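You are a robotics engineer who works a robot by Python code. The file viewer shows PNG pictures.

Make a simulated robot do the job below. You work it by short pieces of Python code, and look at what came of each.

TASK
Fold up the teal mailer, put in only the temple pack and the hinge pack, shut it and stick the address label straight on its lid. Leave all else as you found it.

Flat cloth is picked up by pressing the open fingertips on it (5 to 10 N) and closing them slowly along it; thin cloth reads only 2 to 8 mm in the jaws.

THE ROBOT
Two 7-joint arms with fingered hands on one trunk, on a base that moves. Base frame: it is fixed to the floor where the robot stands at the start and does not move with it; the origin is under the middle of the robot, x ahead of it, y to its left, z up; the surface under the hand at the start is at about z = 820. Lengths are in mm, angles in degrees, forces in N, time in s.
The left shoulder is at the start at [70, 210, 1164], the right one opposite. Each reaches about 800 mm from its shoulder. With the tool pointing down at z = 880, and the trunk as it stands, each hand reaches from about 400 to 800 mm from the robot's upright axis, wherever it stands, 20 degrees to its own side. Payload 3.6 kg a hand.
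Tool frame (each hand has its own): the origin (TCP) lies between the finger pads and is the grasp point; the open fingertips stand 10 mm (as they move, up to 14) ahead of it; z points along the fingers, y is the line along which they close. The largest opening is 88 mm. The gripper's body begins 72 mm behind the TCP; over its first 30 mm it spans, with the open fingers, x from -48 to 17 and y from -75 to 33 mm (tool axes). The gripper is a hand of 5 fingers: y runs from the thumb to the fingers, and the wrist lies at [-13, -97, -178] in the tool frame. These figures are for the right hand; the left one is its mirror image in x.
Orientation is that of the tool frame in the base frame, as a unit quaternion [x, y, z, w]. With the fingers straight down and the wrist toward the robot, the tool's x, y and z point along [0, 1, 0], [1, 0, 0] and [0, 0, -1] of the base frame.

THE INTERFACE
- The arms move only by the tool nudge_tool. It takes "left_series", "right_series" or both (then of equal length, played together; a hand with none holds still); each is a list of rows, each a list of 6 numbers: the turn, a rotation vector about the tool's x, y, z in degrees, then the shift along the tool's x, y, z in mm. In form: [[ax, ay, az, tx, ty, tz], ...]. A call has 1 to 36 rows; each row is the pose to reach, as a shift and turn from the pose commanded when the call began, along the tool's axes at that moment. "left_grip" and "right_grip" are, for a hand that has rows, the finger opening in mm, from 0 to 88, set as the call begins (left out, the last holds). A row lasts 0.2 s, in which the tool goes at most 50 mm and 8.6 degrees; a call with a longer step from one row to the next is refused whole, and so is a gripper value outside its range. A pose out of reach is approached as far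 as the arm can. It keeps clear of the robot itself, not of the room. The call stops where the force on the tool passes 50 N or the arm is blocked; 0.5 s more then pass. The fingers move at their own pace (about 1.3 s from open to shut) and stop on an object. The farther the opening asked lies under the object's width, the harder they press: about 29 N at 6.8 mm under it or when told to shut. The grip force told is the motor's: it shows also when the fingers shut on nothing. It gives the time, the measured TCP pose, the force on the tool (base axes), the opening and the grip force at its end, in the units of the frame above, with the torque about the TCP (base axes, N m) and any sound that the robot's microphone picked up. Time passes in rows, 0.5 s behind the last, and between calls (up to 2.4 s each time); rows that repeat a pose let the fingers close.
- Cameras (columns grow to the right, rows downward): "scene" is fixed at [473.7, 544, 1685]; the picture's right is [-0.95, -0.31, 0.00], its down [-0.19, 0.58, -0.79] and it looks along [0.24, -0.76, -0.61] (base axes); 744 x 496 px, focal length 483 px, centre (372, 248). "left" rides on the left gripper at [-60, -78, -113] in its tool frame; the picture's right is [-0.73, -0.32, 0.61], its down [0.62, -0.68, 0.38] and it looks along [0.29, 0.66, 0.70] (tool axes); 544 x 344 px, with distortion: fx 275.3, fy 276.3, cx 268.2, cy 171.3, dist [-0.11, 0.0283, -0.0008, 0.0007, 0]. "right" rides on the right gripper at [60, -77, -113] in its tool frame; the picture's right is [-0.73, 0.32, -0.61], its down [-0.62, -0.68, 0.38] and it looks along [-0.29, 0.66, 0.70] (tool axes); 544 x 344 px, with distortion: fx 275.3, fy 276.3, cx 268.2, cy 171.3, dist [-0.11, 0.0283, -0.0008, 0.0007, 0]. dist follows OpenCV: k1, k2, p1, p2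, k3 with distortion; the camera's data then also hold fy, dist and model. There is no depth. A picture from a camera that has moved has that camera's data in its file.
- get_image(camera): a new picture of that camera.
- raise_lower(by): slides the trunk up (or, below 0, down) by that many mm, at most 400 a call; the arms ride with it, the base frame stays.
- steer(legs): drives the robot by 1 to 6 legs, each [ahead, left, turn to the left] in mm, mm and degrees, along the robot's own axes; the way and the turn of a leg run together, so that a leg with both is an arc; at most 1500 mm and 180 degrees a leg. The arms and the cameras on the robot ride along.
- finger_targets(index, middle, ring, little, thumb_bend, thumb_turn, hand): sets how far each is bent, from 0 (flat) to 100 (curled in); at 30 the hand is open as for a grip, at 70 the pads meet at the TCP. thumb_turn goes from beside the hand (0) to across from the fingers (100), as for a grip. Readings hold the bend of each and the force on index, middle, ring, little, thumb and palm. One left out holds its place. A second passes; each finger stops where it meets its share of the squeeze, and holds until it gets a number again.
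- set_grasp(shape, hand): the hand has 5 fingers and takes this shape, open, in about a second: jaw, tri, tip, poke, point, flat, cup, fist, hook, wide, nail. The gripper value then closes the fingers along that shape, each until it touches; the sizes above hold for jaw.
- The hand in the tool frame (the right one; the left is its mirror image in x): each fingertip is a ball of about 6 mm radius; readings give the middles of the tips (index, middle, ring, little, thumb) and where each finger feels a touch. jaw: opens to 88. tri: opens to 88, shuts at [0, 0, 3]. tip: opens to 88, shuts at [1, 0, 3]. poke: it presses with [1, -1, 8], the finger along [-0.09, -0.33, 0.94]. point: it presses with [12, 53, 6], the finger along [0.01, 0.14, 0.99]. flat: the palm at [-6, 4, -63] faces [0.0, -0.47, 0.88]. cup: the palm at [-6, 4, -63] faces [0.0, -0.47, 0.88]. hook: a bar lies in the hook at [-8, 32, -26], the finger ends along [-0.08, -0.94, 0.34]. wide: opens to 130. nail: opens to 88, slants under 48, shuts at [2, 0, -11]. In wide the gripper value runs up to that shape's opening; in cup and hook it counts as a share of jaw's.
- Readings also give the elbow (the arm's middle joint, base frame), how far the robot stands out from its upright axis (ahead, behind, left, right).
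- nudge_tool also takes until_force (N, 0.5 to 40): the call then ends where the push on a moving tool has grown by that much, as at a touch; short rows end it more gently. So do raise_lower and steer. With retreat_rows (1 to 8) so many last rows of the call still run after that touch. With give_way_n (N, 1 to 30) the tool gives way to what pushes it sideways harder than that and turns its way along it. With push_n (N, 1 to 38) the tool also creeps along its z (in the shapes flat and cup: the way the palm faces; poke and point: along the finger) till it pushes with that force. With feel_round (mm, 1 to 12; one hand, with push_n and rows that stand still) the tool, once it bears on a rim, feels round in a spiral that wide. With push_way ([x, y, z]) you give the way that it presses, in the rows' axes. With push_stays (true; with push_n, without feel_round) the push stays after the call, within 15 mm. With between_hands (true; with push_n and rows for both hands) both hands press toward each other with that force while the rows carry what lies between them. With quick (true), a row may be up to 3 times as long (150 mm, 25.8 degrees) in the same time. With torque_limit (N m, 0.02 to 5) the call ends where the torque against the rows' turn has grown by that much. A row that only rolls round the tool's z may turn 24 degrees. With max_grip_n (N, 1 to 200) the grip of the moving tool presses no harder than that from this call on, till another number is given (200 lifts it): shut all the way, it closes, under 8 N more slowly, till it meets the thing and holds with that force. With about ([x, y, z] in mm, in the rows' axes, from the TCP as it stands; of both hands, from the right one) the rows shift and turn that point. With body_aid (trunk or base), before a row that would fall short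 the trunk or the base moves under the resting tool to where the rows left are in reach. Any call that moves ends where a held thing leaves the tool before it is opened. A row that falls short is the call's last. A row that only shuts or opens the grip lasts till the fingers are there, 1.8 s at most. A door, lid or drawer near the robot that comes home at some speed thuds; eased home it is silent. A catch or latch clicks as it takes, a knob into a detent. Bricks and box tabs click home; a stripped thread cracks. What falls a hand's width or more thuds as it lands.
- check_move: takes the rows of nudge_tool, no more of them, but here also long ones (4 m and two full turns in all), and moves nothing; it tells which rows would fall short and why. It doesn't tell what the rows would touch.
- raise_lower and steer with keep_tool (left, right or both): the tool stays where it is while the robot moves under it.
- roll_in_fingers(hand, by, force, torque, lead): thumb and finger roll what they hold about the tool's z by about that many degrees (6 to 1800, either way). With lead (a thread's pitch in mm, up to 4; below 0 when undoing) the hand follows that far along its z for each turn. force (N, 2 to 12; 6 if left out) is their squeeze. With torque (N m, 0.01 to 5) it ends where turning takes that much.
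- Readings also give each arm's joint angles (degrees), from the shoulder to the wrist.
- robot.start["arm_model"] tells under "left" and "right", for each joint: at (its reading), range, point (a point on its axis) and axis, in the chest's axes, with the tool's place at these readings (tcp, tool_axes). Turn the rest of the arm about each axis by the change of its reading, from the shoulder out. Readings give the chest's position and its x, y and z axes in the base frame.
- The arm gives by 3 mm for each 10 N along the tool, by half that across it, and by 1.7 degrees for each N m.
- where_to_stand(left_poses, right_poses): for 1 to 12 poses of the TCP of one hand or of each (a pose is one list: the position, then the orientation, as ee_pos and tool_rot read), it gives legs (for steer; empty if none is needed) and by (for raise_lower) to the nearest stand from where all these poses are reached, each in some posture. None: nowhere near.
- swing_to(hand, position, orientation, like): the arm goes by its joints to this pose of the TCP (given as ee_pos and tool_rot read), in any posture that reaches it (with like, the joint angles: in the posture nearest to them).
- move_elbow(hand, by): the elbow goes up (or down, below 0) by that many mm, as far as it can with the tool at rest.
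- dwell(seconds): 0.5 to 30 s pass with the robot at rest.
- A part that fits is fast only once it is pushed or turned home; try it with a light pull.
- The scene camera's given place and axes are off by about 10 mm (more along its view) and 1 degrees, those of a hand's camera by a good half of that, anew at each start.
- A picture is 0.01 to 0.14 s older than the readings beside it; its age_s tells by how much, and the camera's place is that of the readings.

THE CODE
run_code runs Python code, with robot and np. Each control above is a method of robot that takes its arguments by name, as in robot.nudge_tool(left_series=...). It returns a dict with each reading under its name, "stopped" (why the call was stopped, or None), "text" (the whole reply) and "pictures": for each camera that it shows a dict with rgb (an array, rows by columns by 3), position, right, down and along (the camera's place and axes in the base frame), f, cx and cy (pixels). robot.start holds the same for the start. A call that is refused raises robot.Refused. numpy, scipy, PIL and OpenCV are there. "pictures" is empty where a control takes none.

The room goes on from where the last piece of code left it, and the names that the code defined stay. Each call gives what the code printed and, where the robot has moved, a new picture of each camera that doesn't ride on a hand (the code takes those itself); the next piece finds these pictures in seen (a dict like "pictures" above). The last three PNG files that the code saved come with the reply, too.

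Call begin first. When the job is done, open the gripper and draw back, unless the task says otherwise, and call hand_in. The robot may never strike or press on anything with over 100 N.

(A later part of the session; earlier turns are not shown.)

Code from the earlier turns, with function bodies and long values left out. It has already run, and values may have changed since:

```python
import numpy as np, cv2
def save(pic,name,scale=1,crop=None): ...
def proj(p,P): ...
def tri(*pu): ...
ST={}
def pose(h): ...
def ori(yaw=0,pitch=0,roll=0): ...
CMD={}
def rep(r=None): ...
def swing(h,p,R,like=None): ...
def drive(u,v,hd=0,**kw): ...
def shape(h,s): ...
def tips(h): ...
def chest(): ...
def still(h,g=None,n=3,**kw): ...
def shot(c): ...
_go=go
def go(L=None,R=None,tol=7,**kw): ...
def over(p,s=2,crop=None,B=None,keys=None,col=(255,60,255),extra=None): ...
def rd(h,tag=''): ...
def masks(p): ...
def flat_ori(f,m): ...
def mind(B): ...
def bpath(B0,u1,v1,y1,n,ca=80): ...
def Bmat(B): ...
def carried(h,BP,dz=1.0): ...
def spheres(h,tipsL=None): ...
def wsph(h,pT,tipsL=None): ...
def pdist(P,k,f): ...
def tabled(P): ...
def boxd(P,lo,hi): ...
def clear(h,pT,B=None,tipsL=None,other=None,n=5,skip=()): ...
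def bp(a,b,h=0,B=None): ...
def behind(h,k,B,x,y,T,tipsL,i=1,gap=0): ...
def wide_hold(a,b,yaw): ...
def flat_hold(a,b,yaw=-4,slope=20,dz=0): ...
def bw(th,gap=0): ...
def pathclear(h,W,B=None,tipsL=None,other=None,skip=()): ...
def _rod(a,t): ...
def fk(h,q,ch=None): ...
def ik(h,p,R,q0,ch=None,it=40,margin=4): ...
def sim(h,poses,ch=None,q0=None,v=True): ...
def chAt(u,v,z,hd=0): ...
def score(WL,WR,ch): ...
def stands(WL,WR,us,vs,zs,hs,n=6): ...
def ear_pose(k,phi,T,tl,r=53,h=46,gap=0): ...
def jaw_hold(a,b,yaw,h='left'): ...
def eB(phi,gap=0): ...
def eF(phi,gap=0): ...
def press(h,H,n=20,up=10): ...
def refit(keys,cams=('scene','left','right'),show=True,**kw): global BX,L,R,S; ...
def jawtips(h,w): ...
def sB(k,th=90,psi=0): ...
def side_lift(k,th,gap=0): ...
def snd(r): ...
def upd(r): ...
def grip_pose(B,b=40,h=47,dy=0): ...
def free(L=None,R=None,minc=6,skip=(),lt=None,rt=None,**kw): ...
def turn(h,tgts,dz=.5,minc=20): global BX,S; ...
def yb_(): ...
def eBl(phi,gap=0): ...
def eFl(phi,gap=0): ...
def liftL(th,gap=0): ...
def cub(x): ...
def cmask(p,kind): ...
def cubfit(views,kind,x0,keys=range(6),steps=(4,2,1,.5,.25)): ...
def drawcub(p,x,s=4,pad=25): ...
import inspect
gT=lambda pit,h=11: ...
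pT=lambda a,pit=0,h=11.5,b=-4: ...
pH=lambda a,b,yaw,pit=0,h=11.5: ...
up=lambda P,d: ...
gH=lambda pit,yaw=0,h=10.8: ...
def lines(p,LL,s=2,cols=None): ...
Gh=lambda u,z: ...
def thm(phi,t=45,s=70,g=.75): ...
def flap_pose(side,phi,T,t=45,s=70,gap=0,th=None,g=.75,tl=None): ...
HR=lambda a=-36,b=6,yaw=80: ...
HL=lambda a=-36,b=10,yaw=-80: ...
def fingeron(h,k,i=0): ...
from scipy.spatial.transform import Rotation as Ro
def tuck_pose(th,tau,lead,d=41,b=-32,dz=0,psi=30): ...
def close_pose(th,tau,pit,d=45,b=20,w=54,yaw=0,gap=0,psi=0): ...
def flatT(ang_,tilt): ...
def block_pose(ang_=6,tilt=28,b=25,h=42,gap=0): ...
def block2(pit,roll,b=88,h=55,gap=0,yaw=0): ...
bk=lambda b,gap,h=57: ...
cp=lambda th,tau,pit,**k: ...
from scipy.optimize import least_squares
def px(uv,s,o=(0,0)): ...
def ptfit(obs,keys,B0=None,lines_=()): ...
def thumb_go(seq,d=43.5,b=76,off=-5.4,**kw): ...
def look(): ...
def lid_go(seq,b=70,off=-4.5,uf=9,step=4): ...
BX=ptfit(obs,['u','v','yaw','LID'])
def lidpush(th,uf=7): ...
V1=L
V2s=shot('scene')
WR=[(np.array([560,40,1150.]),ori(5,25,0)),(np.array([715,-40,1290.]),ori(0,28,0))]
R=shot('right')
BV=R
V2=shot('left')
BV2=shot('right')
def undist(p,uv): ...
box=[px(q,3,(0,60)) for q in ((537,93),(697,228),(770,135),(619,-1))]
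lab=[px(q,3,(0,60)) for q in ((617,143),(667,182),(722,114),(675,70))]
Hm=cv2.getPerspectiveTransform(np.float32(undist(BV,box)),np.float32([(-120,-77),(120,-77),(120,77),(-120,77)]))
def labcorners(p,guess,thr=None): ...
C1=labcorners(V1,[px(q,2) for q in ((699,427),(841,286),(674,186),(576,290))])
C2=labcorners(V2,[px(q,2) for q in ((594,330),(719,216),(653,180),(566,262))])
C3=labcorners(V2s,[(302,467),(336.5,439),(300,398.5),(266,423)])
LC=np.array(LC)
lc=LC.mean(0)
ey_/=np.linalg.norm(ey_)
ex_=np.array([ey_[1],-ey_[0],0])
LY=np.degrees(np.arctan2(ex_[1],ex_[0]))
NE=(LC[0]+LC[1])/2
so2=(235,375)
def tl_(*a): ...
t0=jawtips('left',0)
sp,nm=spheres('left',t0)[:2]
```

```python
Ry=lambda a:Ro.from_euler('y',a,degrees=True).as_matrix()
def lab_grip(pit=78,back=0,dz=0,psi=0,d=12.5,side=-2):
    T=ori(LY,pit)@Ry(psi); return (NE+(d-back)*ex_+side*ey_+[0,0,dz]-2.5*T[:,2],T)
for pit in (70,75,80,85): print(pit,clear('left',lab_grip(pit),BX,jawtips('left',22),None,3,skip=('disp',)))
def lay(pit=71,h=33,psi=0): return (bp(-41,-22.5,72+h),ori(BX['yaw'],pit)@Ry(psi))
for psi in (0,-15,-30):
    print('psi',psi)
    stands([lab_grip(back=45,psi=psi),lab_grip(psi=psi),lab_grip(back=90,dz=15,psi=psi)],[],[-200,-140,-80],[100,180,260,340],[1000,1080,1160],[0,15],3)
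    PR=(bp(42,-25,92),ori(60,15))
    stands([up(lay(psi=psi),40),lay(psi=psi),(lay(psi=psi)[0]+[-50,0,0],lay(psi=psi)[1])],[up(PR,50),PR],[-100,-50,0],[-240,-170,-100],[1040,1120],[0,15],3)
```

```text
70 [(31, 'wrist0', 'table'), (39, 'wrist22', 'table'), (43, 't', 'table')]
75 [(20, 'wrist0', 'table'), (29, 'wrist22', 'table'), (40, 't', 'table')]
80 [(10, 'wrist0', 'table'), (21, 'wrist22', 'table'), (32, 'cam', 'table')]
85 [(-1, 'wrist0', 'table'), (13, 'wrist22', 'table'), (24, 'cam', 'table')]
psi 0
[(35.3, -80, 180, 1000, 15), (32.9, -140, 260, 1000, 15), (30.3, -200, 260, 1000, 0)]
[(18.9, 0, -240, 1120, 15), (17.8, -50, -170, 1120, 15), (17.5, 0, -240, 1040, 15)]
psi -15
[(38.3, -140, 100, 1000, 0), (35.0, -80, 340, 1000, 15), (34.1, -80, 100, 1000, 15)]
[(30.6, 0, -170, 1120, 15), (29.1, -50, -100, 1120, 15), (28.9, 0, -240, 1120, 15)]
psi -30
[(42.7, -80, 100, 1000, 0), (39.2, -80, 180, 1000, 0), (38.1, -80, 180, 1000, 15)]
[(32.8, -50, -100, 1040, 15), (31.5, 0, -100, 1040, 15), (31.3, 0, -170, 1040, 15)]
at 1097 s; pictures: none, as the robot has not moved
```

```python
free(R=[(np.array([620,0,1250.]),ori(10,30,0)),(np.array([500,0,1150.]),ori(25,22,0))],L=[(np.array([480,460,1010.]),ori(-10,35,0)),(np.array([490,460,1070.]),ori(-10,45,0))],step=35,hold=1,minc=20)
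drive(-110,160,0)
upd(robot.raise_lower(by=float(1030-chest()[2] if not isinstance(chest(),tuple) else 1030-chest()[0][2]))); CMD.clear(); rep()
lg_=lambda **k:lab_grip(**dict(dict(pit=77,psi=-15,d=11.5),**k))
W=[lg_(back=110,dz=25,pit=68),lg_(back=45)]
sim('left',W+[lg_(),lg_(back=90,dz=15)])
free(L=W,lg=26,step=25,hold=2,lt=jawtips('left',26),minc=8); rep()
L=shot('left'); S=shot('scene')
lines(L,[np.r_[LC,LC[:1]]]).save('l.png'); save(S,'s.png',4,crop=(225,350,425,496))
print(((tips('left')-NE)@np.c_[ex_,ey_,[0,0,1]]).round(1))
```

```text
free (75, 'right', 'mT', 'shelf', [724.0, -1.0, 1329.0])
L p[405.3, 366.1, 1071.8] o[-9.8, 44.9, 0.2] F[1.4, 0.3, 0.6] w81.9 ff[0.0, 0.0, 0.0, 0.0, 0.0, 0.0] j[70, 73, -88, 137, -12, -54, 93]
R p[422.8, -96.3, 1147.4] o[25.6, 22.3, -0.3] F[0.4, 0.6, -0.5] w85.6 ff[0.1, 0.0, 0.0, 0.1, 0.1, 0.1] j[65, 75, -49, 119, 73, -50, 20]
base (array([-111.8,  163.9]), 0.10000000000000142)
L p[405.7, 367.8, 887.7] o[-9.7, 44.7, 0.2] F[0.9, 0.6, -0.3] w81.9 ff[0.1, 0.0, 0.0, 0.0, 0.0, 0.0] j[69, 73, -88, 137, -12, -54, 93]
R p[423.9, -94.6, 962.8] o[25.6, 22.2, -0.3] F[-0.5, -0.1, 0.2] w85.6 ff[0.0, 0.0, 0.2, 0.0, 0.0, 0.0] j[64, 75, -48, 119, 73, -50, 20]
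[474. 416. 921.] [ 58.  73. -79. 113. -69. -37. 148.] 0.0 elb [ 61. 659. 975.] wr [290. 496. 894.]
[539. 409. 896.] [ 56.  58. -79.  91. -89. -44. 163.] 0.0 elb [117. 619. 934.] wr [361. 487. 839.]
[583. 403. 896.] [ 65.  51. -88.  80. -87. -45. 168.] 6.6 elb [154. 596. 945.] wr [403. 483. 840.]
[494. 414. 911.] [ 61.  67. -87. 104. -83. -49. 158.] 0.0 elb [ 90. 644. 962.] wr [316. 493. 854.]
free (32, 'left', 'rT', 'disp', [539.0, 409.0, 896.0])
L p[540.2, 408.9, 895.5] o[-21.3, 77.4, -3.3] F[0.0, 0.0, 0.1] w24.4 ff[0.0, 0.1, 0.0, 0.0, 0.0, 0.0] j[58, 58, -80, 91, -88, -44, 163]
R p[423.7, -94.5, 962.3] o[25.4, 22.2, -0.4] F[0.7, -0.4, -0.6] w85.6 ff[0.0, 0.0, 0.0, 0.0, 0.1, 0.1] j[64, 75, -48, 119, 73, -50, 20]
[[-27.5  -6.3  18.8]
 [-25.1   8.3  17.1]
 [-23.9  20.8  17.8]
 [-30.6  36.2  21.3]
 [-35.6  -2.2 -18.8]]
at 1109 s; pictures: scene, l.png, s.png
```

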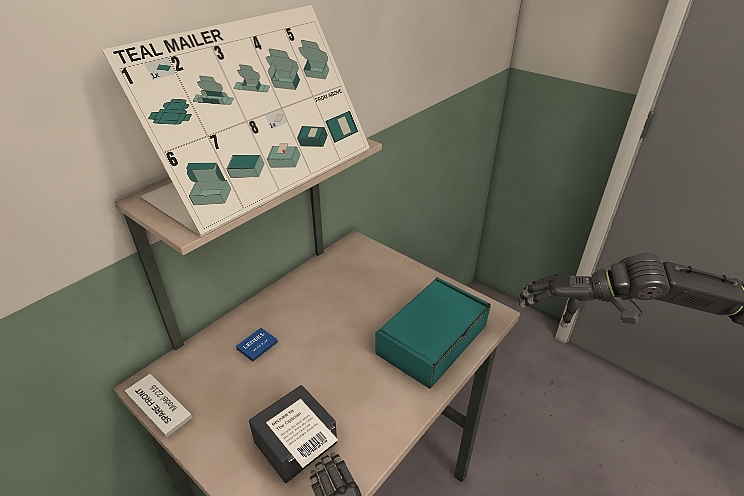

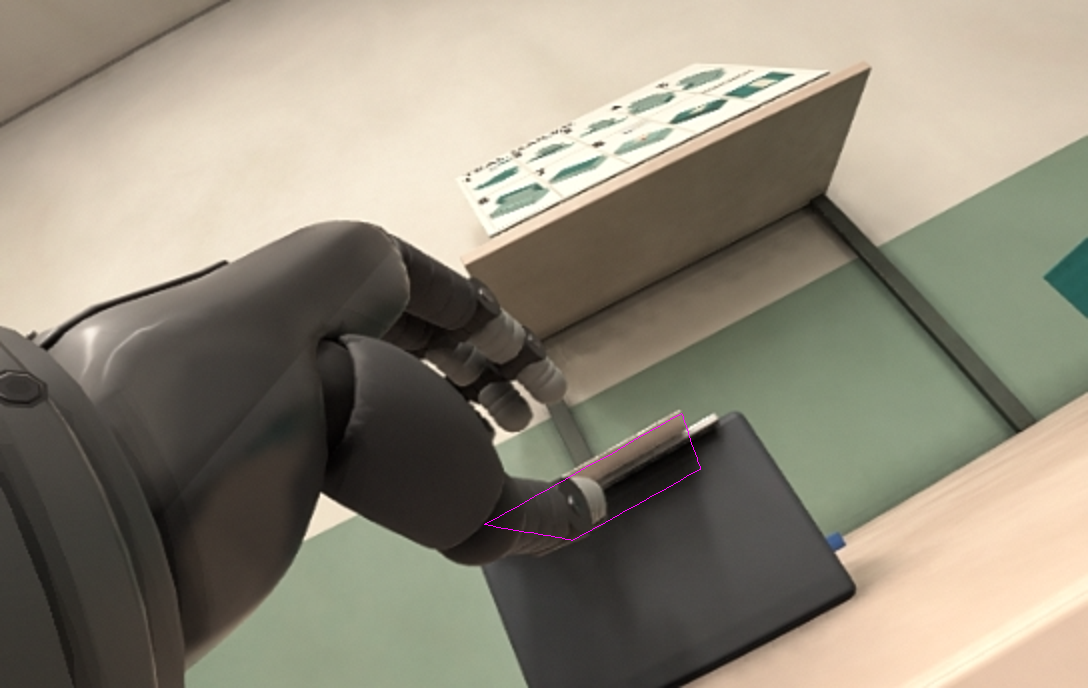

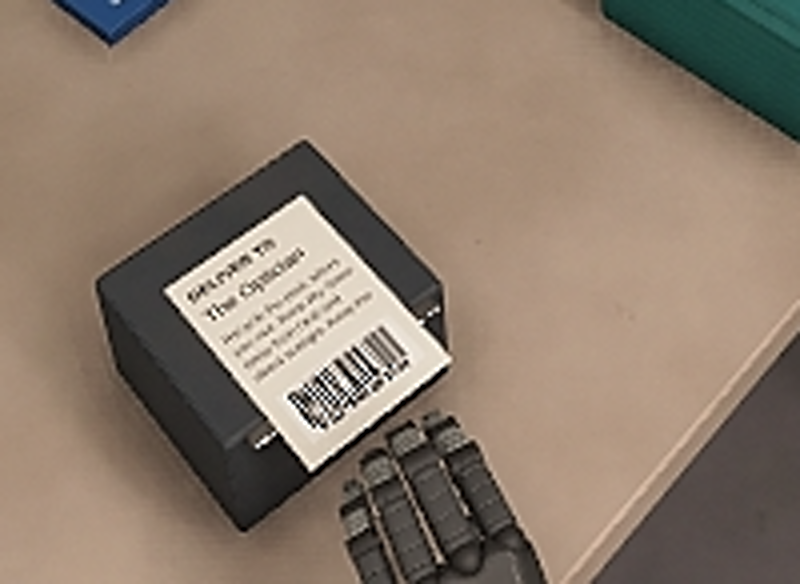

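```python
r=upd(robot.move_elbow(hand='left',by=-130)); CMD.clear(); rep(); print(r['stopped'],ST['left_elbow'])
sim('left',[lg_(),lg_(back=90,dz=15)])
```

```text
L p[538.9, 407.7, 895.7] o[-21.3, 77.3, -3.2] F[0.9, -0.9, 0.2] w24.6 ff[0.0, 0.1, 0.0, 0.0, 0.0, 0.0] j[28, 47, -35, 92, -115, -23, 171]
R p[422.3, -93.4, 962.6] o[25.7, 22.3, -0.2] F[-0.1, 0.2, 0.0] w85.6 ff[0.0, 0.0, 0.0, 0.0, 0.0, 0.0] j[64, 75, -48, 119, 73, -50, 20]
None [315.5, 503.0, 848.5]
[583. 403. 896.] [ 62.  51. -83.  80. -90. -43. 168.] 2.7 elb [152. 595. 934.] wr [404. 480. 840.]
[494. 414. 911.] [ 57.  67. -81. 104. -84. -47. 158.] 0.0 elb [ 86. 644. 953.] wr [316. 493. 854.]
at 1111 s; pictures: scene
```

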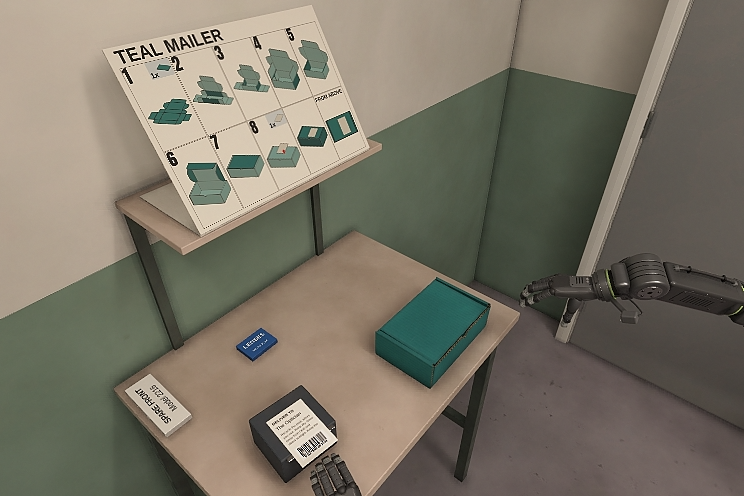

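```python
SP=(np.array([440,430,1010.]),ori(LY,62)@Ry(-15))
q0=np.array([25,45,-25,95,55,22,0.])
sim('left',[lg_(back=45),lg_(),lg_(back=90,dz=15),SP],None,q0)
print('now'); sim('left',[lg_(back=100,dz=25,pit=70),SP])
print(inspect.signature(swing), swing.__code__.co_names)
```

```text
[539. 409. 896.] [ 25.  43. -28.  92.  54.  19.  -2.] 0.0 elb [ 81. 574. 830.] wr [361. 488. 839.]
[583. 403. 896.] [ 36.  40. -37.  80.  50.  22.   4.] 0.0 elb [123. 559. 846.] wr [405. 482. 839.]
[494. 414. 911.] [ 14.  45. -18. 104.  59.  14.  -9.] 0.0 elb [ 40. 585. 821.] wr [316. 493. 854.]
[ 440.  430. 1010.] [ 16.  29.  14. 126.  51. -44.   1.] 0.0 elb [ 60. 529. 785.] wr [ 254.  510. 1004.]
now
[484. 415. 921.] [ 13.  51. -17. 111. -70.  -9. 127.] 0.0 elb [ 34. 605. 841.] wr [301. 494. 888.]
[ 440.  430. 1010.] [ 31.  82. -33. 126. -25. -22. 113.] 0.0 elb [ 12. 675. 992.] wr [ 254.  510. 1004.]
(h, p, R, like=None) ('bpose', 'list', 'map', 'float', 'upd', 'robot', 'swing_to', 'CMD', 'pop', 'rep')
at 1111 s; pictures: none, as the robot has not moved
```

```python
SP=(np.array([450,425,950.]),ori(LY,74)@Ry(-15))
free(L=[lg_(back=90,dz=20),SP],step=25,hold=1,minc=8); rep()
sim('left',[SP],None,q0)
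```

```text
free (42, 'left', 'rT', 'disp', [530.0, 409.0, 900.0])
L p[451.1, 425.8, 948.5] o[-20.8, 74.8, -4.3] F[1.3, -0.6, 0.8] w24.6 ff[0.0, 0.0, 0.1, 0.0, 0.0, 0.0] j[6, 59, -14, 117, -79, -17, 141]
R p[422.4, -93.5, 962.4] o[25.6, 22.2, -0.3] F[0.2, -0.5, -0.4] w85.6 ff[0.1, 0.0, 0.0, 0.1, 0.1, 0.1] j[64, 75, -48, 119, 73, -50, 20]
[450. 425. 950.] [  4.  39.   1. 117.  65.  -5. -16.] 0.0 elb [  4. 567. 795.] wr [269. 504. 903.]
at 1112 s; pictures: scene
```

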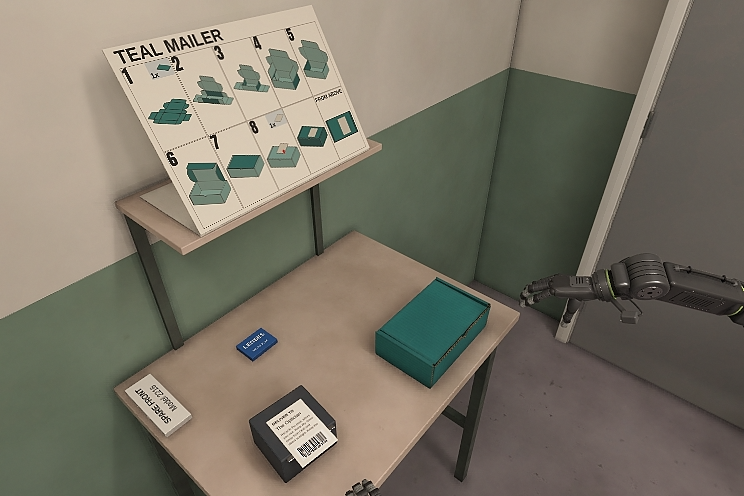

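```python
swing('left',SP[0],SP[1],like=[4,39,1,117,65,-5,-16])
sim('left',[lg_(back=90,dz=20),lg_(back=45),lg_()])
free(L=[lg_(back=90,dz=20),lg_(back=40)],step=20,hold=2,minc=8); rep(); print(ST['left_elbow'])
```

```text
L p[450.1, 424.2, 950.1] o[-21.1, 74.6, -3.9] F[-0.5, -0.6, 0.5] w24.6 ff[0.1, 0.0, 0.0, 0.0, 0.1, 0.0] j[21, 71, -36, 118, 102, 31, -32]
R p[422.3, -93.3, 962.6] o[25.6, 22.2, -0.3] F[0.4, -0.2, 0.1] w85.6 ff[0.0, 0.0, 0.0, 0.0, 0.0, 0.0] j[64, 75, -48, 119, 73, -50, 20]
[494. 414. 916.] [ 26.  59. -40. 105.  85.  29. -23.] 0.0 elb [ 57. 627. 884.] wr [316. 493. 859.]
[539. 409. 896.] [ 33.  51. -45.  92.  74.  28. -13.] 0.0 elb [ 92. 601. 870.] wr [361. 488. 839.]
[583. 403. 896.] [ 42.  45. -50.  80.  67.  28.  -5.] 0.0 elb [130. 577. 873.] wr [405. 482. 839.]
free (28, 'left', 'rT', 'disp', [544.0, 408.0, 896.0])
L p[543.3, 407.8, 894.3] o[-21.2, 77.3, -3.5] F[0.3, -0.5, -0.2] w24.6 ff[0.1, 0.1, 0.0, 0.0, 0.1, 0.0] j[34, 51, -46, 91, 74, 28, -13]
R p[422.3, -93.5, 962.6] o[25.7, 22.3, -0.2] F[-0.2, 1.2, -0.5] w85.6 ff[0.1, 0.0, 0.0, 0.0, 0.0, 0.0] j[64, 75, -48, 119, 73, -50, 20]
[327.7, 506.8, 869.1]
at 1118 s; pictures: scene
```

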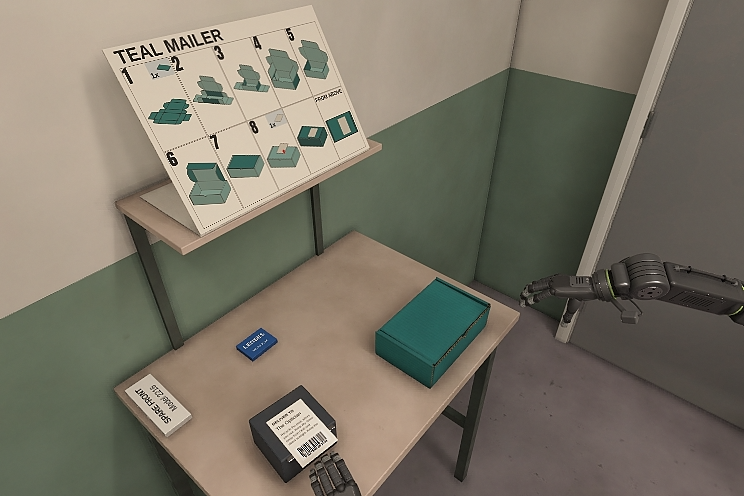

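```python
r=_go(L=lg_(dz=0.5),step=6,hold=2,until_force=3,lg=14); print(r['stopped'])
LM=np.c_[ex_,ey_,[0,0,1]]
print(((tips('left')-NE)@LM).round(1))
L=shot('left'); S=shot('scene')
lines(L,[np.r_[LC,LC[:1]]]).save('l.png'); save(S,'s.png',6,crop=(235,375,375,496))
```

```text
L p[583.5, 405.0, 896.3] o[-21.2, 77.7, -3.3] F[0.3, 0.0, 0.0] w13.2 ff[0.1, 0.0, 0.1, 0.1, 0.0, 0.0] j[42, 45, -50, 79, 67, 29, -5]
R p[422.3, -93.5, 962.6] o[25.7, 22.3, -0.2] F[0.3, -1.1, -1.2] w85.6 ff[0.1, 0.0, 0.0, 0.0, 0.0, 0.0] j[64, 75, -48, 119, 73, -50, 20]
None
[[ 14.3  -5.6  12.5]
 [ 16.9   8.6  12.9]
 [ 18.   22.5  12.6]
 [ 12.7  37.4  15.7]
 [  9.4   0.3 -13.7]]
at 1120 s; pictures: scene, l.png, s.png
```

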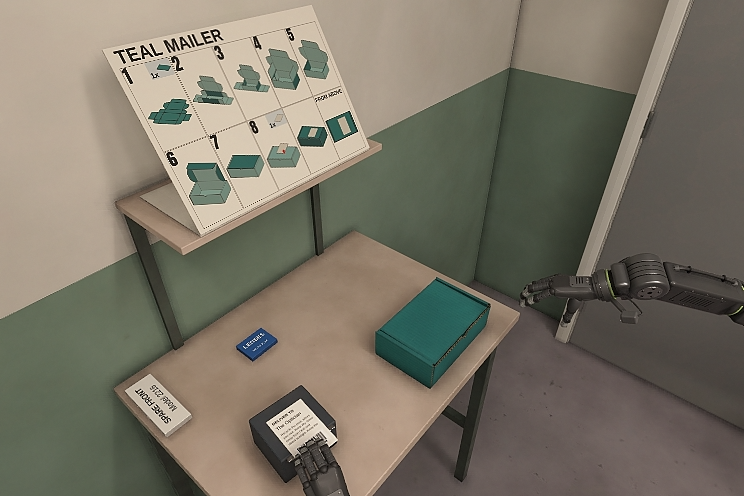

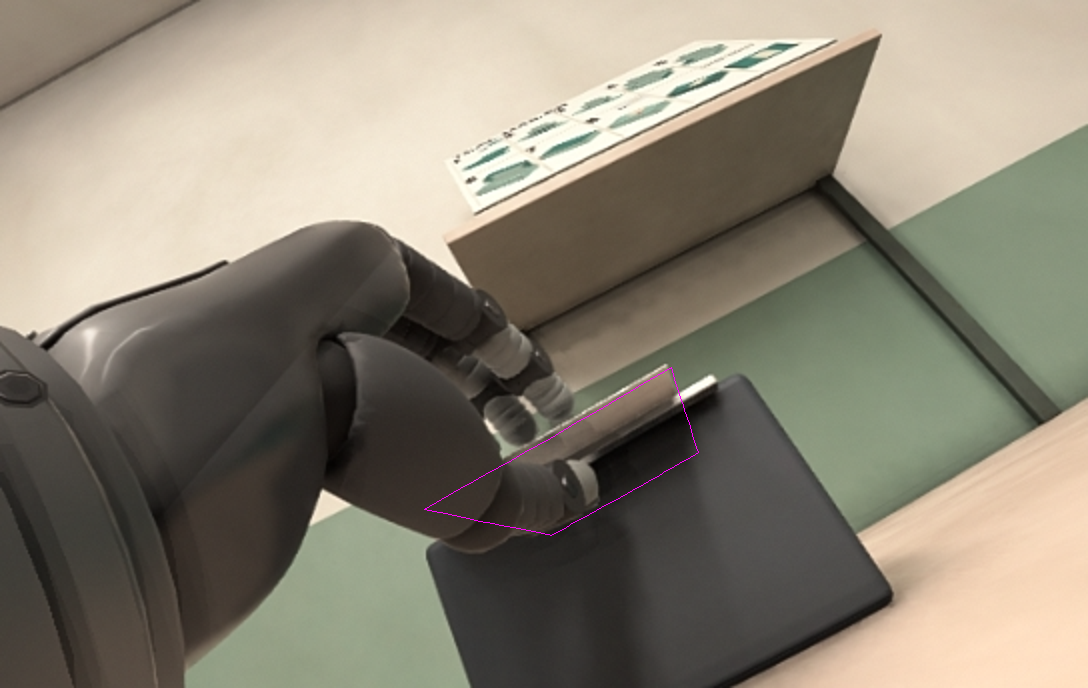

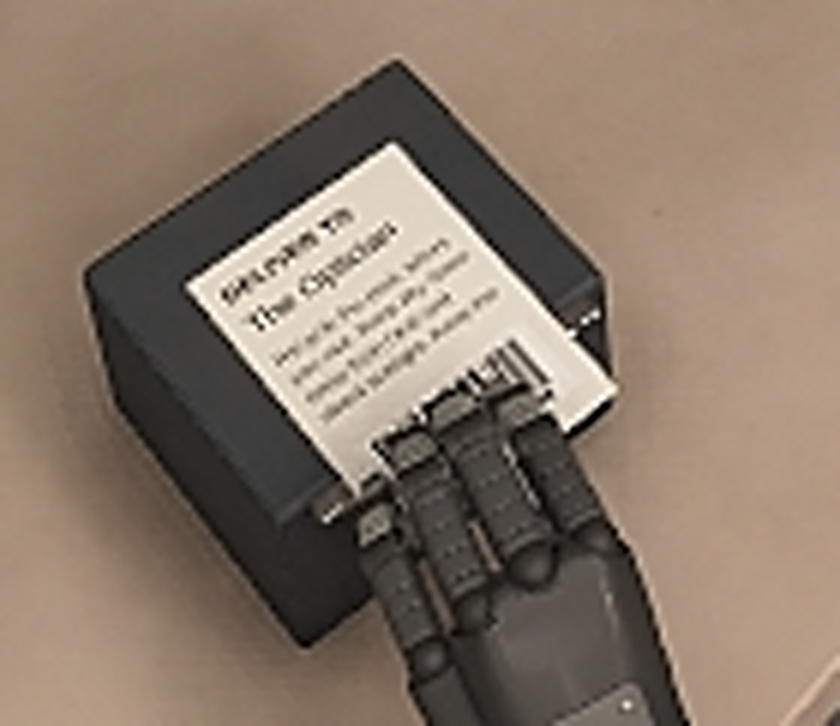

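```python
lg2=lambda **k:lg_(**dict(dict(d=13,side=-6,dz=0.8),**k))
go(L=lg2(),step=3,hold=1,quiet=True)
r=still('left',0,n=5,max_grip_n=20); rep(); print(ST['left_finger_force'],((tips('left')-NE)@LM).round(1))
S=shot('scene'); save(S,'b.png',6,crop=(235,375,375,496))
for bk_ in (4,10,20):
    r=_go(L=lg2(back=bk_,dz=0.8+bk_*0.1),step=3,hold=1,until_force=7,quiet=True); rd('left',bk_); print(((tips('left')[[0,4]]-NE)@LM).round(1).tolist())
    if r['stopped']: break
L=shot('left'); S=shot('scene')
save(L,'l.png',2); save(S,'s.png',6,crop=(235,375,375,496))
```

```text
L p[586.2, 398.5, 897.1] o[-21.0, 77.0, -3.2] F[1.5, -1.6, 2.7] w0.0 ff[9.9, 4.4, 3.8, 2.3, 17.9, 0.0] j[42, 45, -50, 80, 68, 27, -6]
R p[422.2, -93.8, 962.5] o[25.5, 22.3, -0.2] F[-0.4, -0.2, -0.2] w85.6 ff[0.0, 0.0, 0.0, 0.0, 0.0, 0.0] j[64, 75, -48, 119, 73, -50, 20]
20.8 [[ 14.6 -11.1   4.1]
 [ 18.1   2.    4.4]
 [ 19.4  16.6   4.3]
 [ 12.6  32.1   4.2]
 [ 12.7  -6.3  -3. ]]
STOP: stopped in row 3 (left hand): the force on the tool changed by as much as was asked; the commanded pose now lies on the row's line, as far along as the tool got
L p[583.6, 398.3, 898.3] o[-21.2, 77.1, -2.9] F[-0.6, -0.5, 2.5] w0.0 ff[10.5, 4.6, 4.1, 1.5, 17.7, 0.0] j[42, 45, -49, 80, 68, 27, -7]
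R p[422.1, -93.6, 962.7] o[25.7, 22.3, -0.2] F[0.5, -0.8, -0.4] w85.6 ff[0.0, 0.1, 0.0, 0.1, 0.1, 0.1] j[64, 75, -48, 119, 73, -50, 20]
  | stopped in row 3 (left hand): the force on the tool changed by as much as was asked; the commanded pose now lies on the row's line, as far along as the tool got
4 F [-0.6 -0.5  2.5] ff [10.5, 4.6, 4.1, 1.5, 17.7, 0.0] | other [ 0.5 -0.8 -0.4]
[[12.7, -11.1, 5.5], [10.1, -6.8, -1.8]]
at 1124 s; pictures: scene, b.png, l.png, s.png
```

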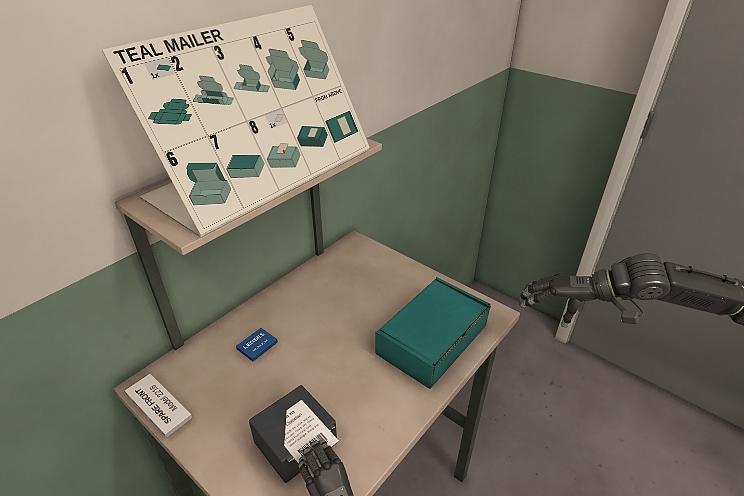

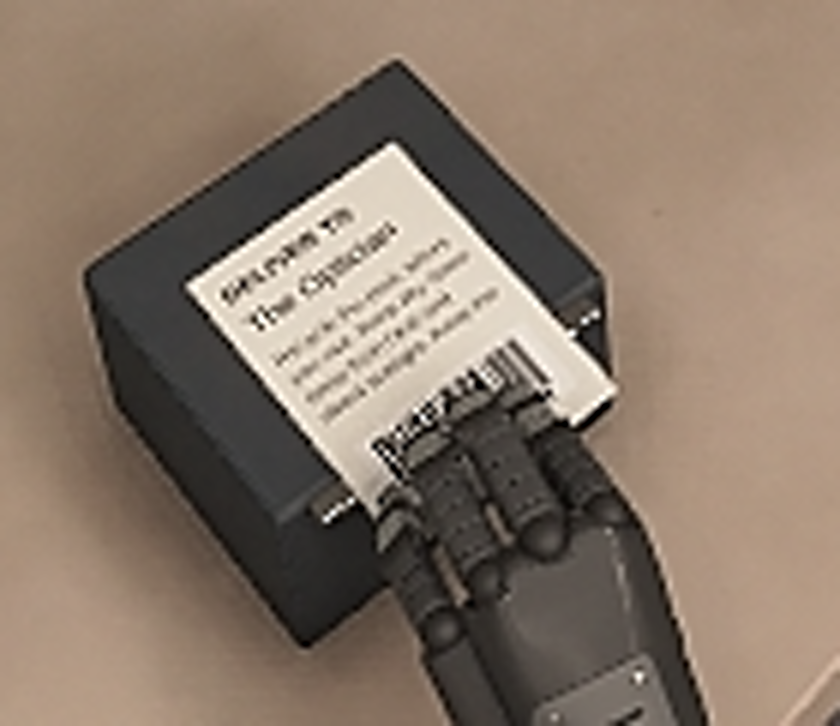

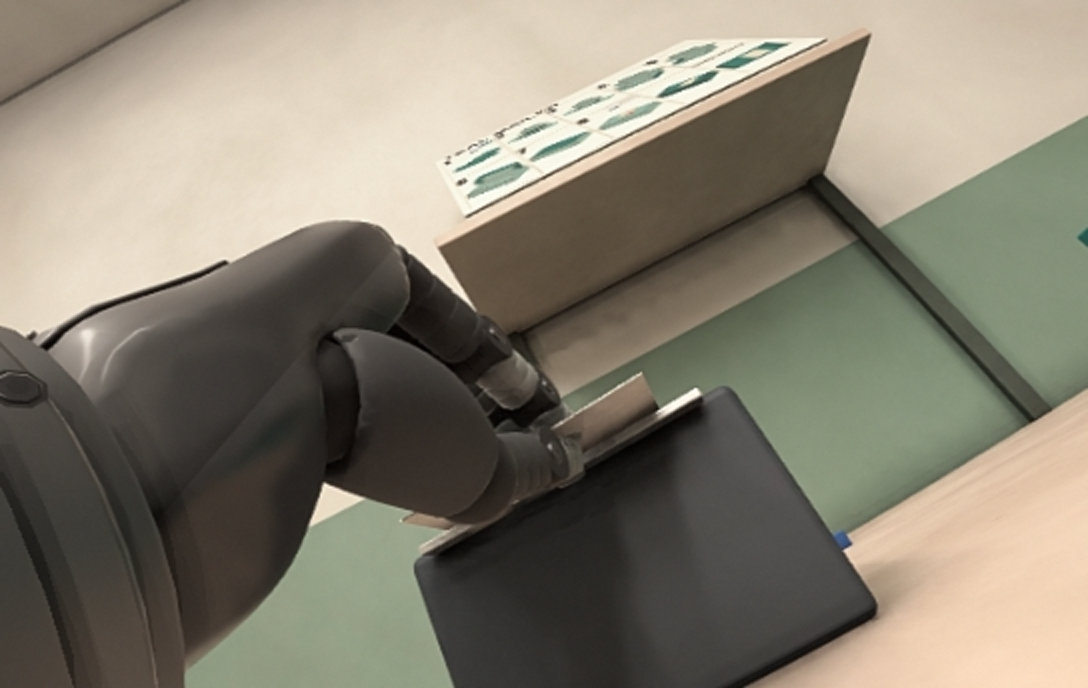

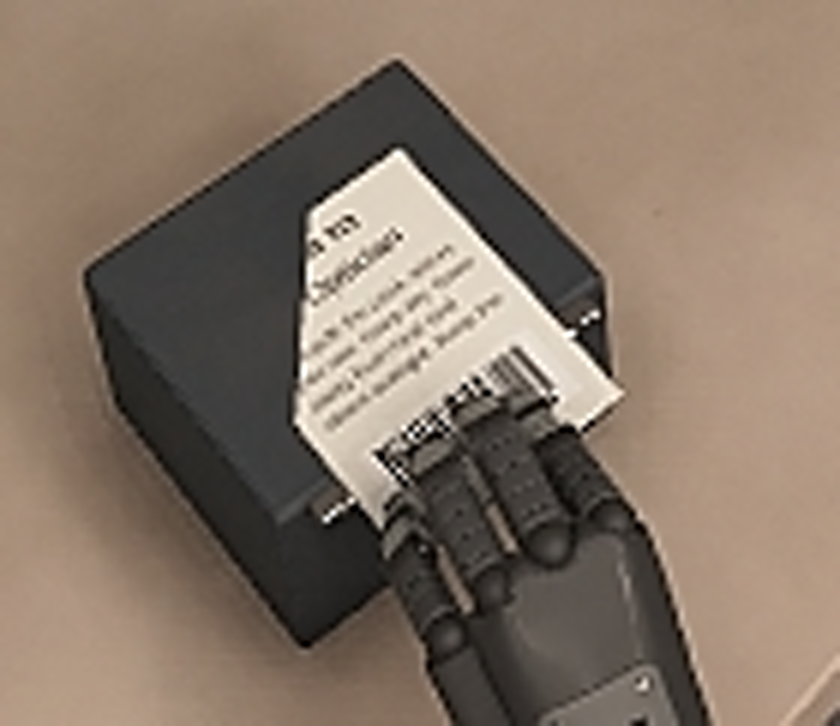

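```python
go(L=[lg2(back=4,dz=10,pit=80),lg2(back=10,dz=28,pit=82),lg2(back=25,dz=50,pit=82)],step=6,astep=3,hold=2); 
L=shot('left'); S=shot('scene'); print(((tips('left')-pose('left')[0])@pose('left')[1]).round(1))
save(L,'l.png',2); save(S,'s.png',6,crop=(235,355,375,496))
```

```text
L p[559.5, 402.5, 946.2] o[-21.5, 82.0, -2.4] F[-1.1, 0.4, -0.7] w0.0 ff[12.0, 2.3, 1.6, 0.4, 16.4, 0.1] j[38, 48, -43, 89, 71, 27, -12]
R p[422.3, -93.5, 962.6] o[25.7, 22.3, -0.2] F[-1.0, 0.2, 0.1] w85.6 ff[0.0, 0.1, 0.0, 0.1, 0.0, 0.0] j[64, 75, -48, 119, 73, -50, 20]
[[ -5.6   3.7   4.8]
 [ 10.2   3.1   2.5]
 [ 23.5   1.2  -1. ]
 [ 35.6  -1.8 -11.2]
 [ -1.4  -3.8   1.6]]
at 1127 s; pictures: scene, l.png, s.png
```

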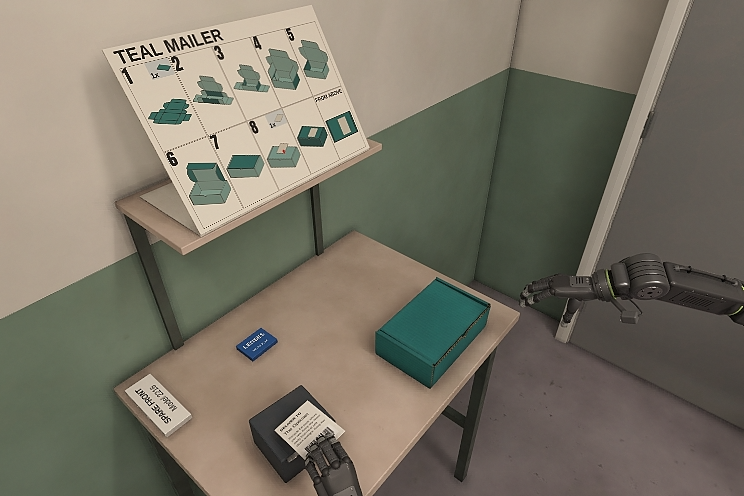

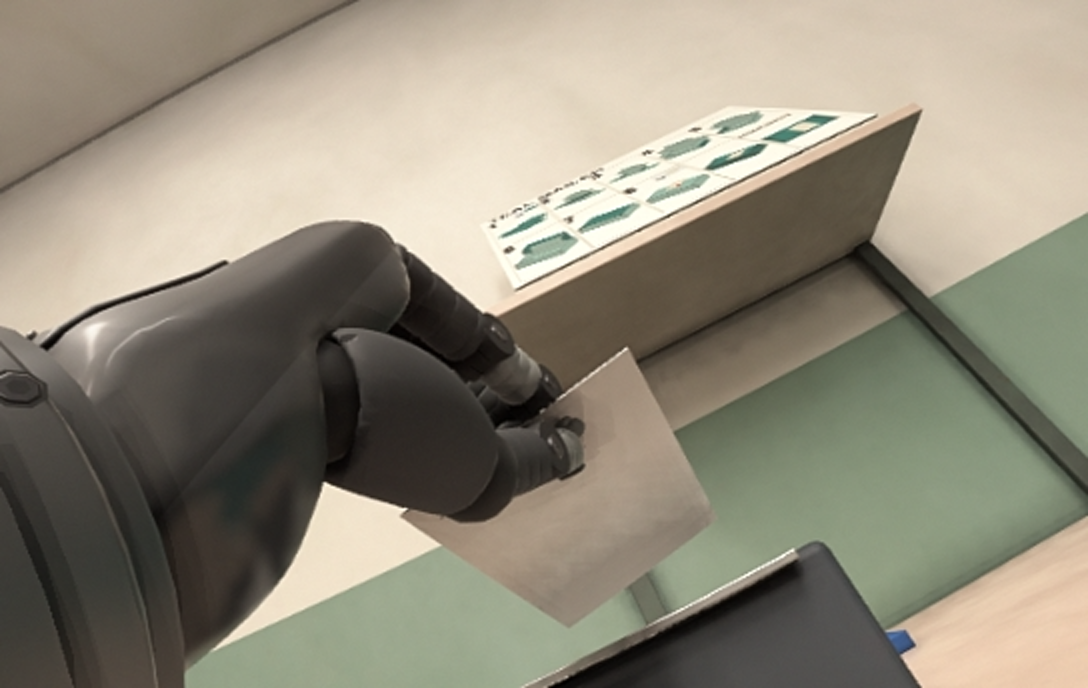

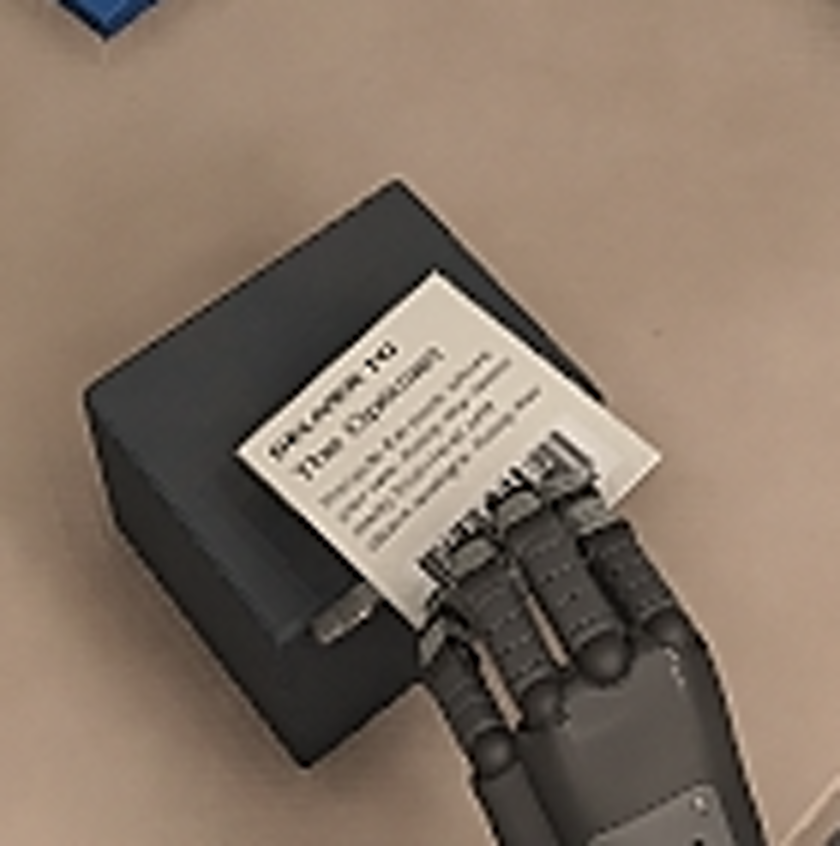

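```python
LAB=np.array([[-57.5,38.2,0],[-57.5,-38.2,0],[57.5,-38.2,0],[57.5,38.2,0]])  # NL,NR,FR,FL
def labfit(obs,c0,R0):
    def res(x):
        Rm=Ro.from_rotvec(x[3:]).as_matrix()@R0; P=c0+x[:3]+LAB@Rm.T; r=[]
        for p,i,uv in obs: r+=list((proj(p,P[i][None])[0]-uv)*np.linalg.norm(P[i]-p['position'])/p['f']*(0.5 if p['cam']=='scene' else 1))
        return np.array(r)
    o=least_squares(res,np.zeros(6),x_scale=[1,1,1,.02,.02,.02]); Rm=Ro.from_rotvec(o.x[3:]).as_matrix()@R0; c=c0+o.x[:3]
    print('label',c.round(1),'ypr',Ro.from_matrix(Rm).as_euler('ZYX',degrees=True).round(1),'res',o.fun.round(1)); return c,Rm
so3=(235,355)
obs=[(L,0,px((401,514),2)),(L,1,px((627,348),2)),(L,2,px((713,522),2)),(L,3,px((569,626),2)),(S,1,px((662,459),6,so3)),(S,2,px((435,271),6,so3)),(S,3,px((237,454),6,so3))]
p,T=pose('left'); c,Rm=labfit(obs,p+45*ex_,LM)
HC,HRm=(c-p)@T,T.T@Rm; print(HC.round(1),HRm.round(2))
print('tips in label frame',((tips('left')-c)@Rm).round(1).tolist())
save(L,'l.png',5,crop=(185,160,370,325))
```

```text
label [604.2 404.3 933.1] ypr [-5.4 15.5 -8.7] res [-1.1  0.3  0.5 -0.1  1.7 -1.2 -1.1  1.   0.2 -0.7 -0.7 -0.1 -0.8 -0.7]
[18.7 -6.5 42.2] [[ 0.3  0.9  0.2]
 [-0.1 -0.1  1. ]
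 [ 0.9 -0.3  0.1]]
tips in label frame [[-43.7, -13.4, 2.8], [-41.4, 2.3, 4.9], [-40.8, 16.2, 5.1], [-46.7, 31.1, 3.6], [-44.6, -7.3, -4.0]]
at 1127 s; pictures: l.png
```

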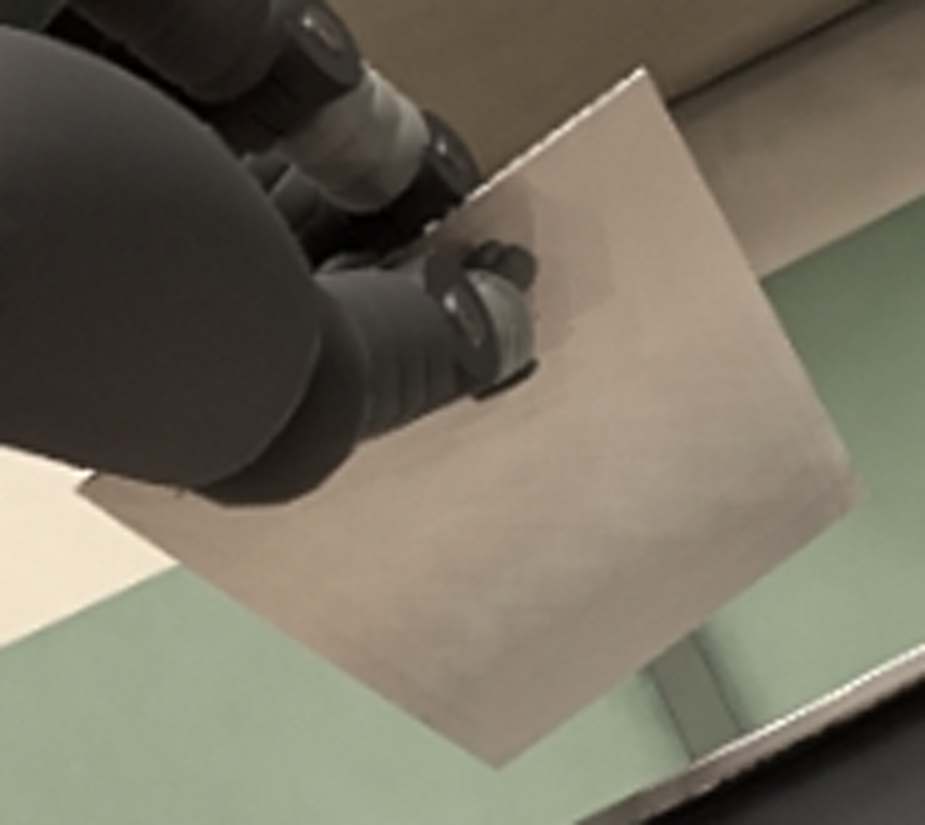

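```python
A0,B0_=-1.5,-20.5; LIDH=72.3
def lab_pose(tilt=20,gap=0,da=0,db=0,dyaw=0):
    Rl=Ro.from_euler('ZYX',[BX['yaw']+dyaw,tilt,0],degrees=True).as_matrix(); far=bp(A0+57.5+da,B0_+db,LIDH+gap); c=far-57.5*Rl[:,0]
    T=Rl@HRm.T; return (c-T@HC,T)
tl0=(tips('left')-pose('left')[0])@pose('left')[1]
for tilt in (16,18,20,22): P=lab_pose(tilt); print(tilt,(P[0]-bp(0,0,0)).round(1),clear('left',P,BX,tl0,None,3))
PRp=lambda yaw,h=6:(bp(A0+48,B0_,LIDH+3+h+8),ori(yaw,19))
for yaw in (55,75):
    print(yaw); stands([up(lab_pose(),50),lab_pose(),(lab_pose()[0]+[-55,0,-5],lab_pose()[1])],[up(PRp(yaw),60),PRp(yaw)],[-60,-10,40],[-240,-170,-100],[1060,1120],[5,18],4)
```

```text
16 [-43.  -27.8 100.7] [(-3, 't', 'F'), (-3, 't', 'LID'), (-2, 't', 'T')]
18 [-41.9 -27.8 104.2] [(1, 't', 'F'), (1, 't', 'LID'), (2, 't', 'T')]
20 [-40.8 -27.8 107.6] [(5, 't', 'LID'), (6, 't', 'F'), (6, 't', 'T')]
22 [-39.5 -27.7 111. ] [(9, 't', 'LID'), (10, 't', 'F'), (10, 't', 'T')]
55
[(36.7, -60, -100, 1060, 18), (35.5, -10, -170, 1060, 18), (34.7, -10, -170, 1120, 18), (34.4, -10, -100, 1120, 18)]
75
[(34.4, -10, -100, 1120, 18), (33.5, -10, -100, 1060, 18), (33.3, 40, -170, 1120, 18), (32.8, -10, -170, 1060, 18)]
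at 1127 s; pictures: none, as the robot has not moved
```

```python
p,T=pose('left')
free(L=(np.array([520,390,975.]),T),step=15,hold=1)
free(R=(np.array([430,-100,985.]),ori(35,20)),step=25,hold=1)
upd(robot.raise_lower(by=60)); CMD.clear()
drive(-15,-130,18)
print(chest())
shape('right','poke'); PK=(tips('right')-pose('right')[0])@pose('right')[1]
sim('left',[up(lab_pose(),70),lab_pose()]); sim('right',[up(PRp(70),70),PRp(70)])
L=shot('left'); p,T=pose('left'); Q=p+T@HC+LAB@(T@HRm).T; lines(L,[np.r_[Q,Q[:1]]]).save('l.png')
```

```text
free (53, 'left', 't', 'disp', [553.0, 400.0, 951.0])
free (109, 'right', 'rT', 'F', [425.0, -96.0, 970.0])
L p[514.1, 281.8, 1034.3] o[-3.4, 82.1, -2.3] F[0.1, -0.4, -0.6] w0.0 ff[13.0, 1.1, 2.0, 1.1, 17.3, 0.0] j[31, 51, -34, 103, 87, 22, -30]
R p[578.6, -213.8, 1045.9] o[52.6, 19.8, -0.0] F[0.5, -1.2, 0.4] w85.6 ff[0.0, 0.1, 0.0, 0.1, 0.0, 0.0] j[68, 71, -47, 110, 90, -55, 1]
base (array([ -10.6, -127.6]), 17.9)
(array([ -15.2, -128.1, 1091.2]), array([[ 1. , -0.3,  0. ],
       [ 0.3,  1. ,  0. ],
       [-0. , -0. ,  1. ]]))
right poke [[1.7, 2.4, 3.1], [-7.9, -3.7, -37.9], [-20.9, -5.8, -43.7], [-31.9, -6.9, -47.4], [10.7, 1.4, -30.7]] [70.0, 91.0, 92.0, 92.0, 100.0, 91.0]
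[581. -17. 999.] [ 45.  19. -57.  98. 118.  23. -82.] 0.0 elb [172. 232. 891.] wr [398.  56. 952.]
[581. -17. 929.] [ 35.  15. -54.  90.  84.  19. -56.] 0.0 elb [147. 205. 855.] wr [398.  56. 882.]
[668.  -9. 981.] [ 76.  28. -57.  64.  90. -56. -27.] 0.0 elb [ 417. -340. 1040.] wr [ 629. -154. 1117.]
[668.  -9. 911.] [ 69.  28. -57.  64.  89. -50. -32.] 0.0 elb [ 409. -342. 1006.] wr [ 629. -153. 1047.]
at 1134 s; pictures: scene, l.png
```

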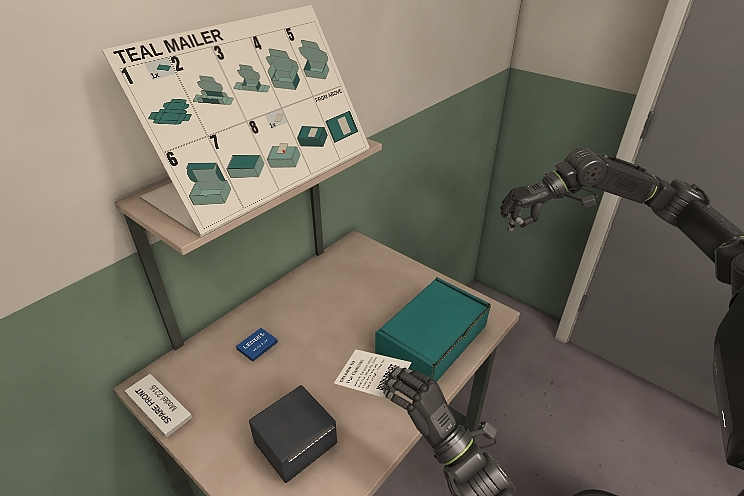

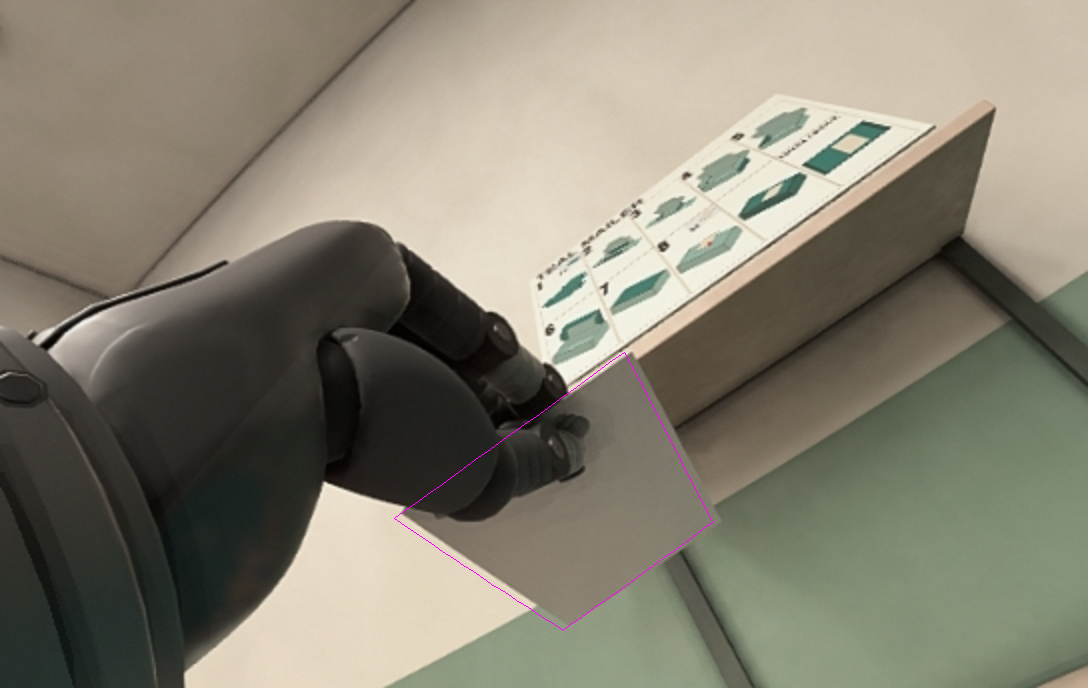

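```python
RV=(bp(25,-95,165),ori(75,5))
sim('right',[RV])
free(R=RV,step=25,hold=1)
Rbox=shot('right'); Sbox=shot('scene')
free(L=[(np.array([545,130,1010.]),lab_pose()[1]),lab_pose(gap=70),lab_pose(gap=25)],step=18,astep=4,hold=2); rep()
refit([],show=False)
p,T=pose('left'); Q=p+T@HC+LAB@(T@HRm).T
TG=np.array([bp(A0+x,B0_+y,LIDH) for x,y,_ in LAB])
lines(L,[np.r_[Q,Q[:1]]]).save('l.png'); lines(R,[np.r_[Q,Q[:1]],np.r_[TG,TG[:1]]]).save('r.png'); save(over(Rbox,2,keys=['F','LID','S2L','S2R']),'b.png')
```

```text
[649. -84. 986.] [ 82.  35. -62.  66.  95. -72. -30.] 0.1 elb [ 416. -373. 1070.] wr [ 632. -195. 1155.]
free (80, 'right', 'iT', 'S2R', [649.0, -84.0, 986.0])
free (30, 'left', 't', 'LID', [581.0, -17.0, 954.0])
L p[580.5, -16.8, 955.3] o[-17.3, 75.0, 4.3] F[-0.4, 0.2, 0.0] w0.0 ff[13.9, 0.8, 1.9, 1.2, 17.9, 0.0] j[41, 19, -59, 94, 101, 23, -67]
R p[650.7, -85.7, 987.7] o[75.1, 5.1, -0.1] F[-0.5, -0.2, -0.4] w0.0 ff[0.1, 0.0, 0.0, 0.0, 0.0, 0.0] j[81, 35, -60, 67, 93, -72, -29]
at 1142 s; pictures: scene, l.png, r.png, b.png
```

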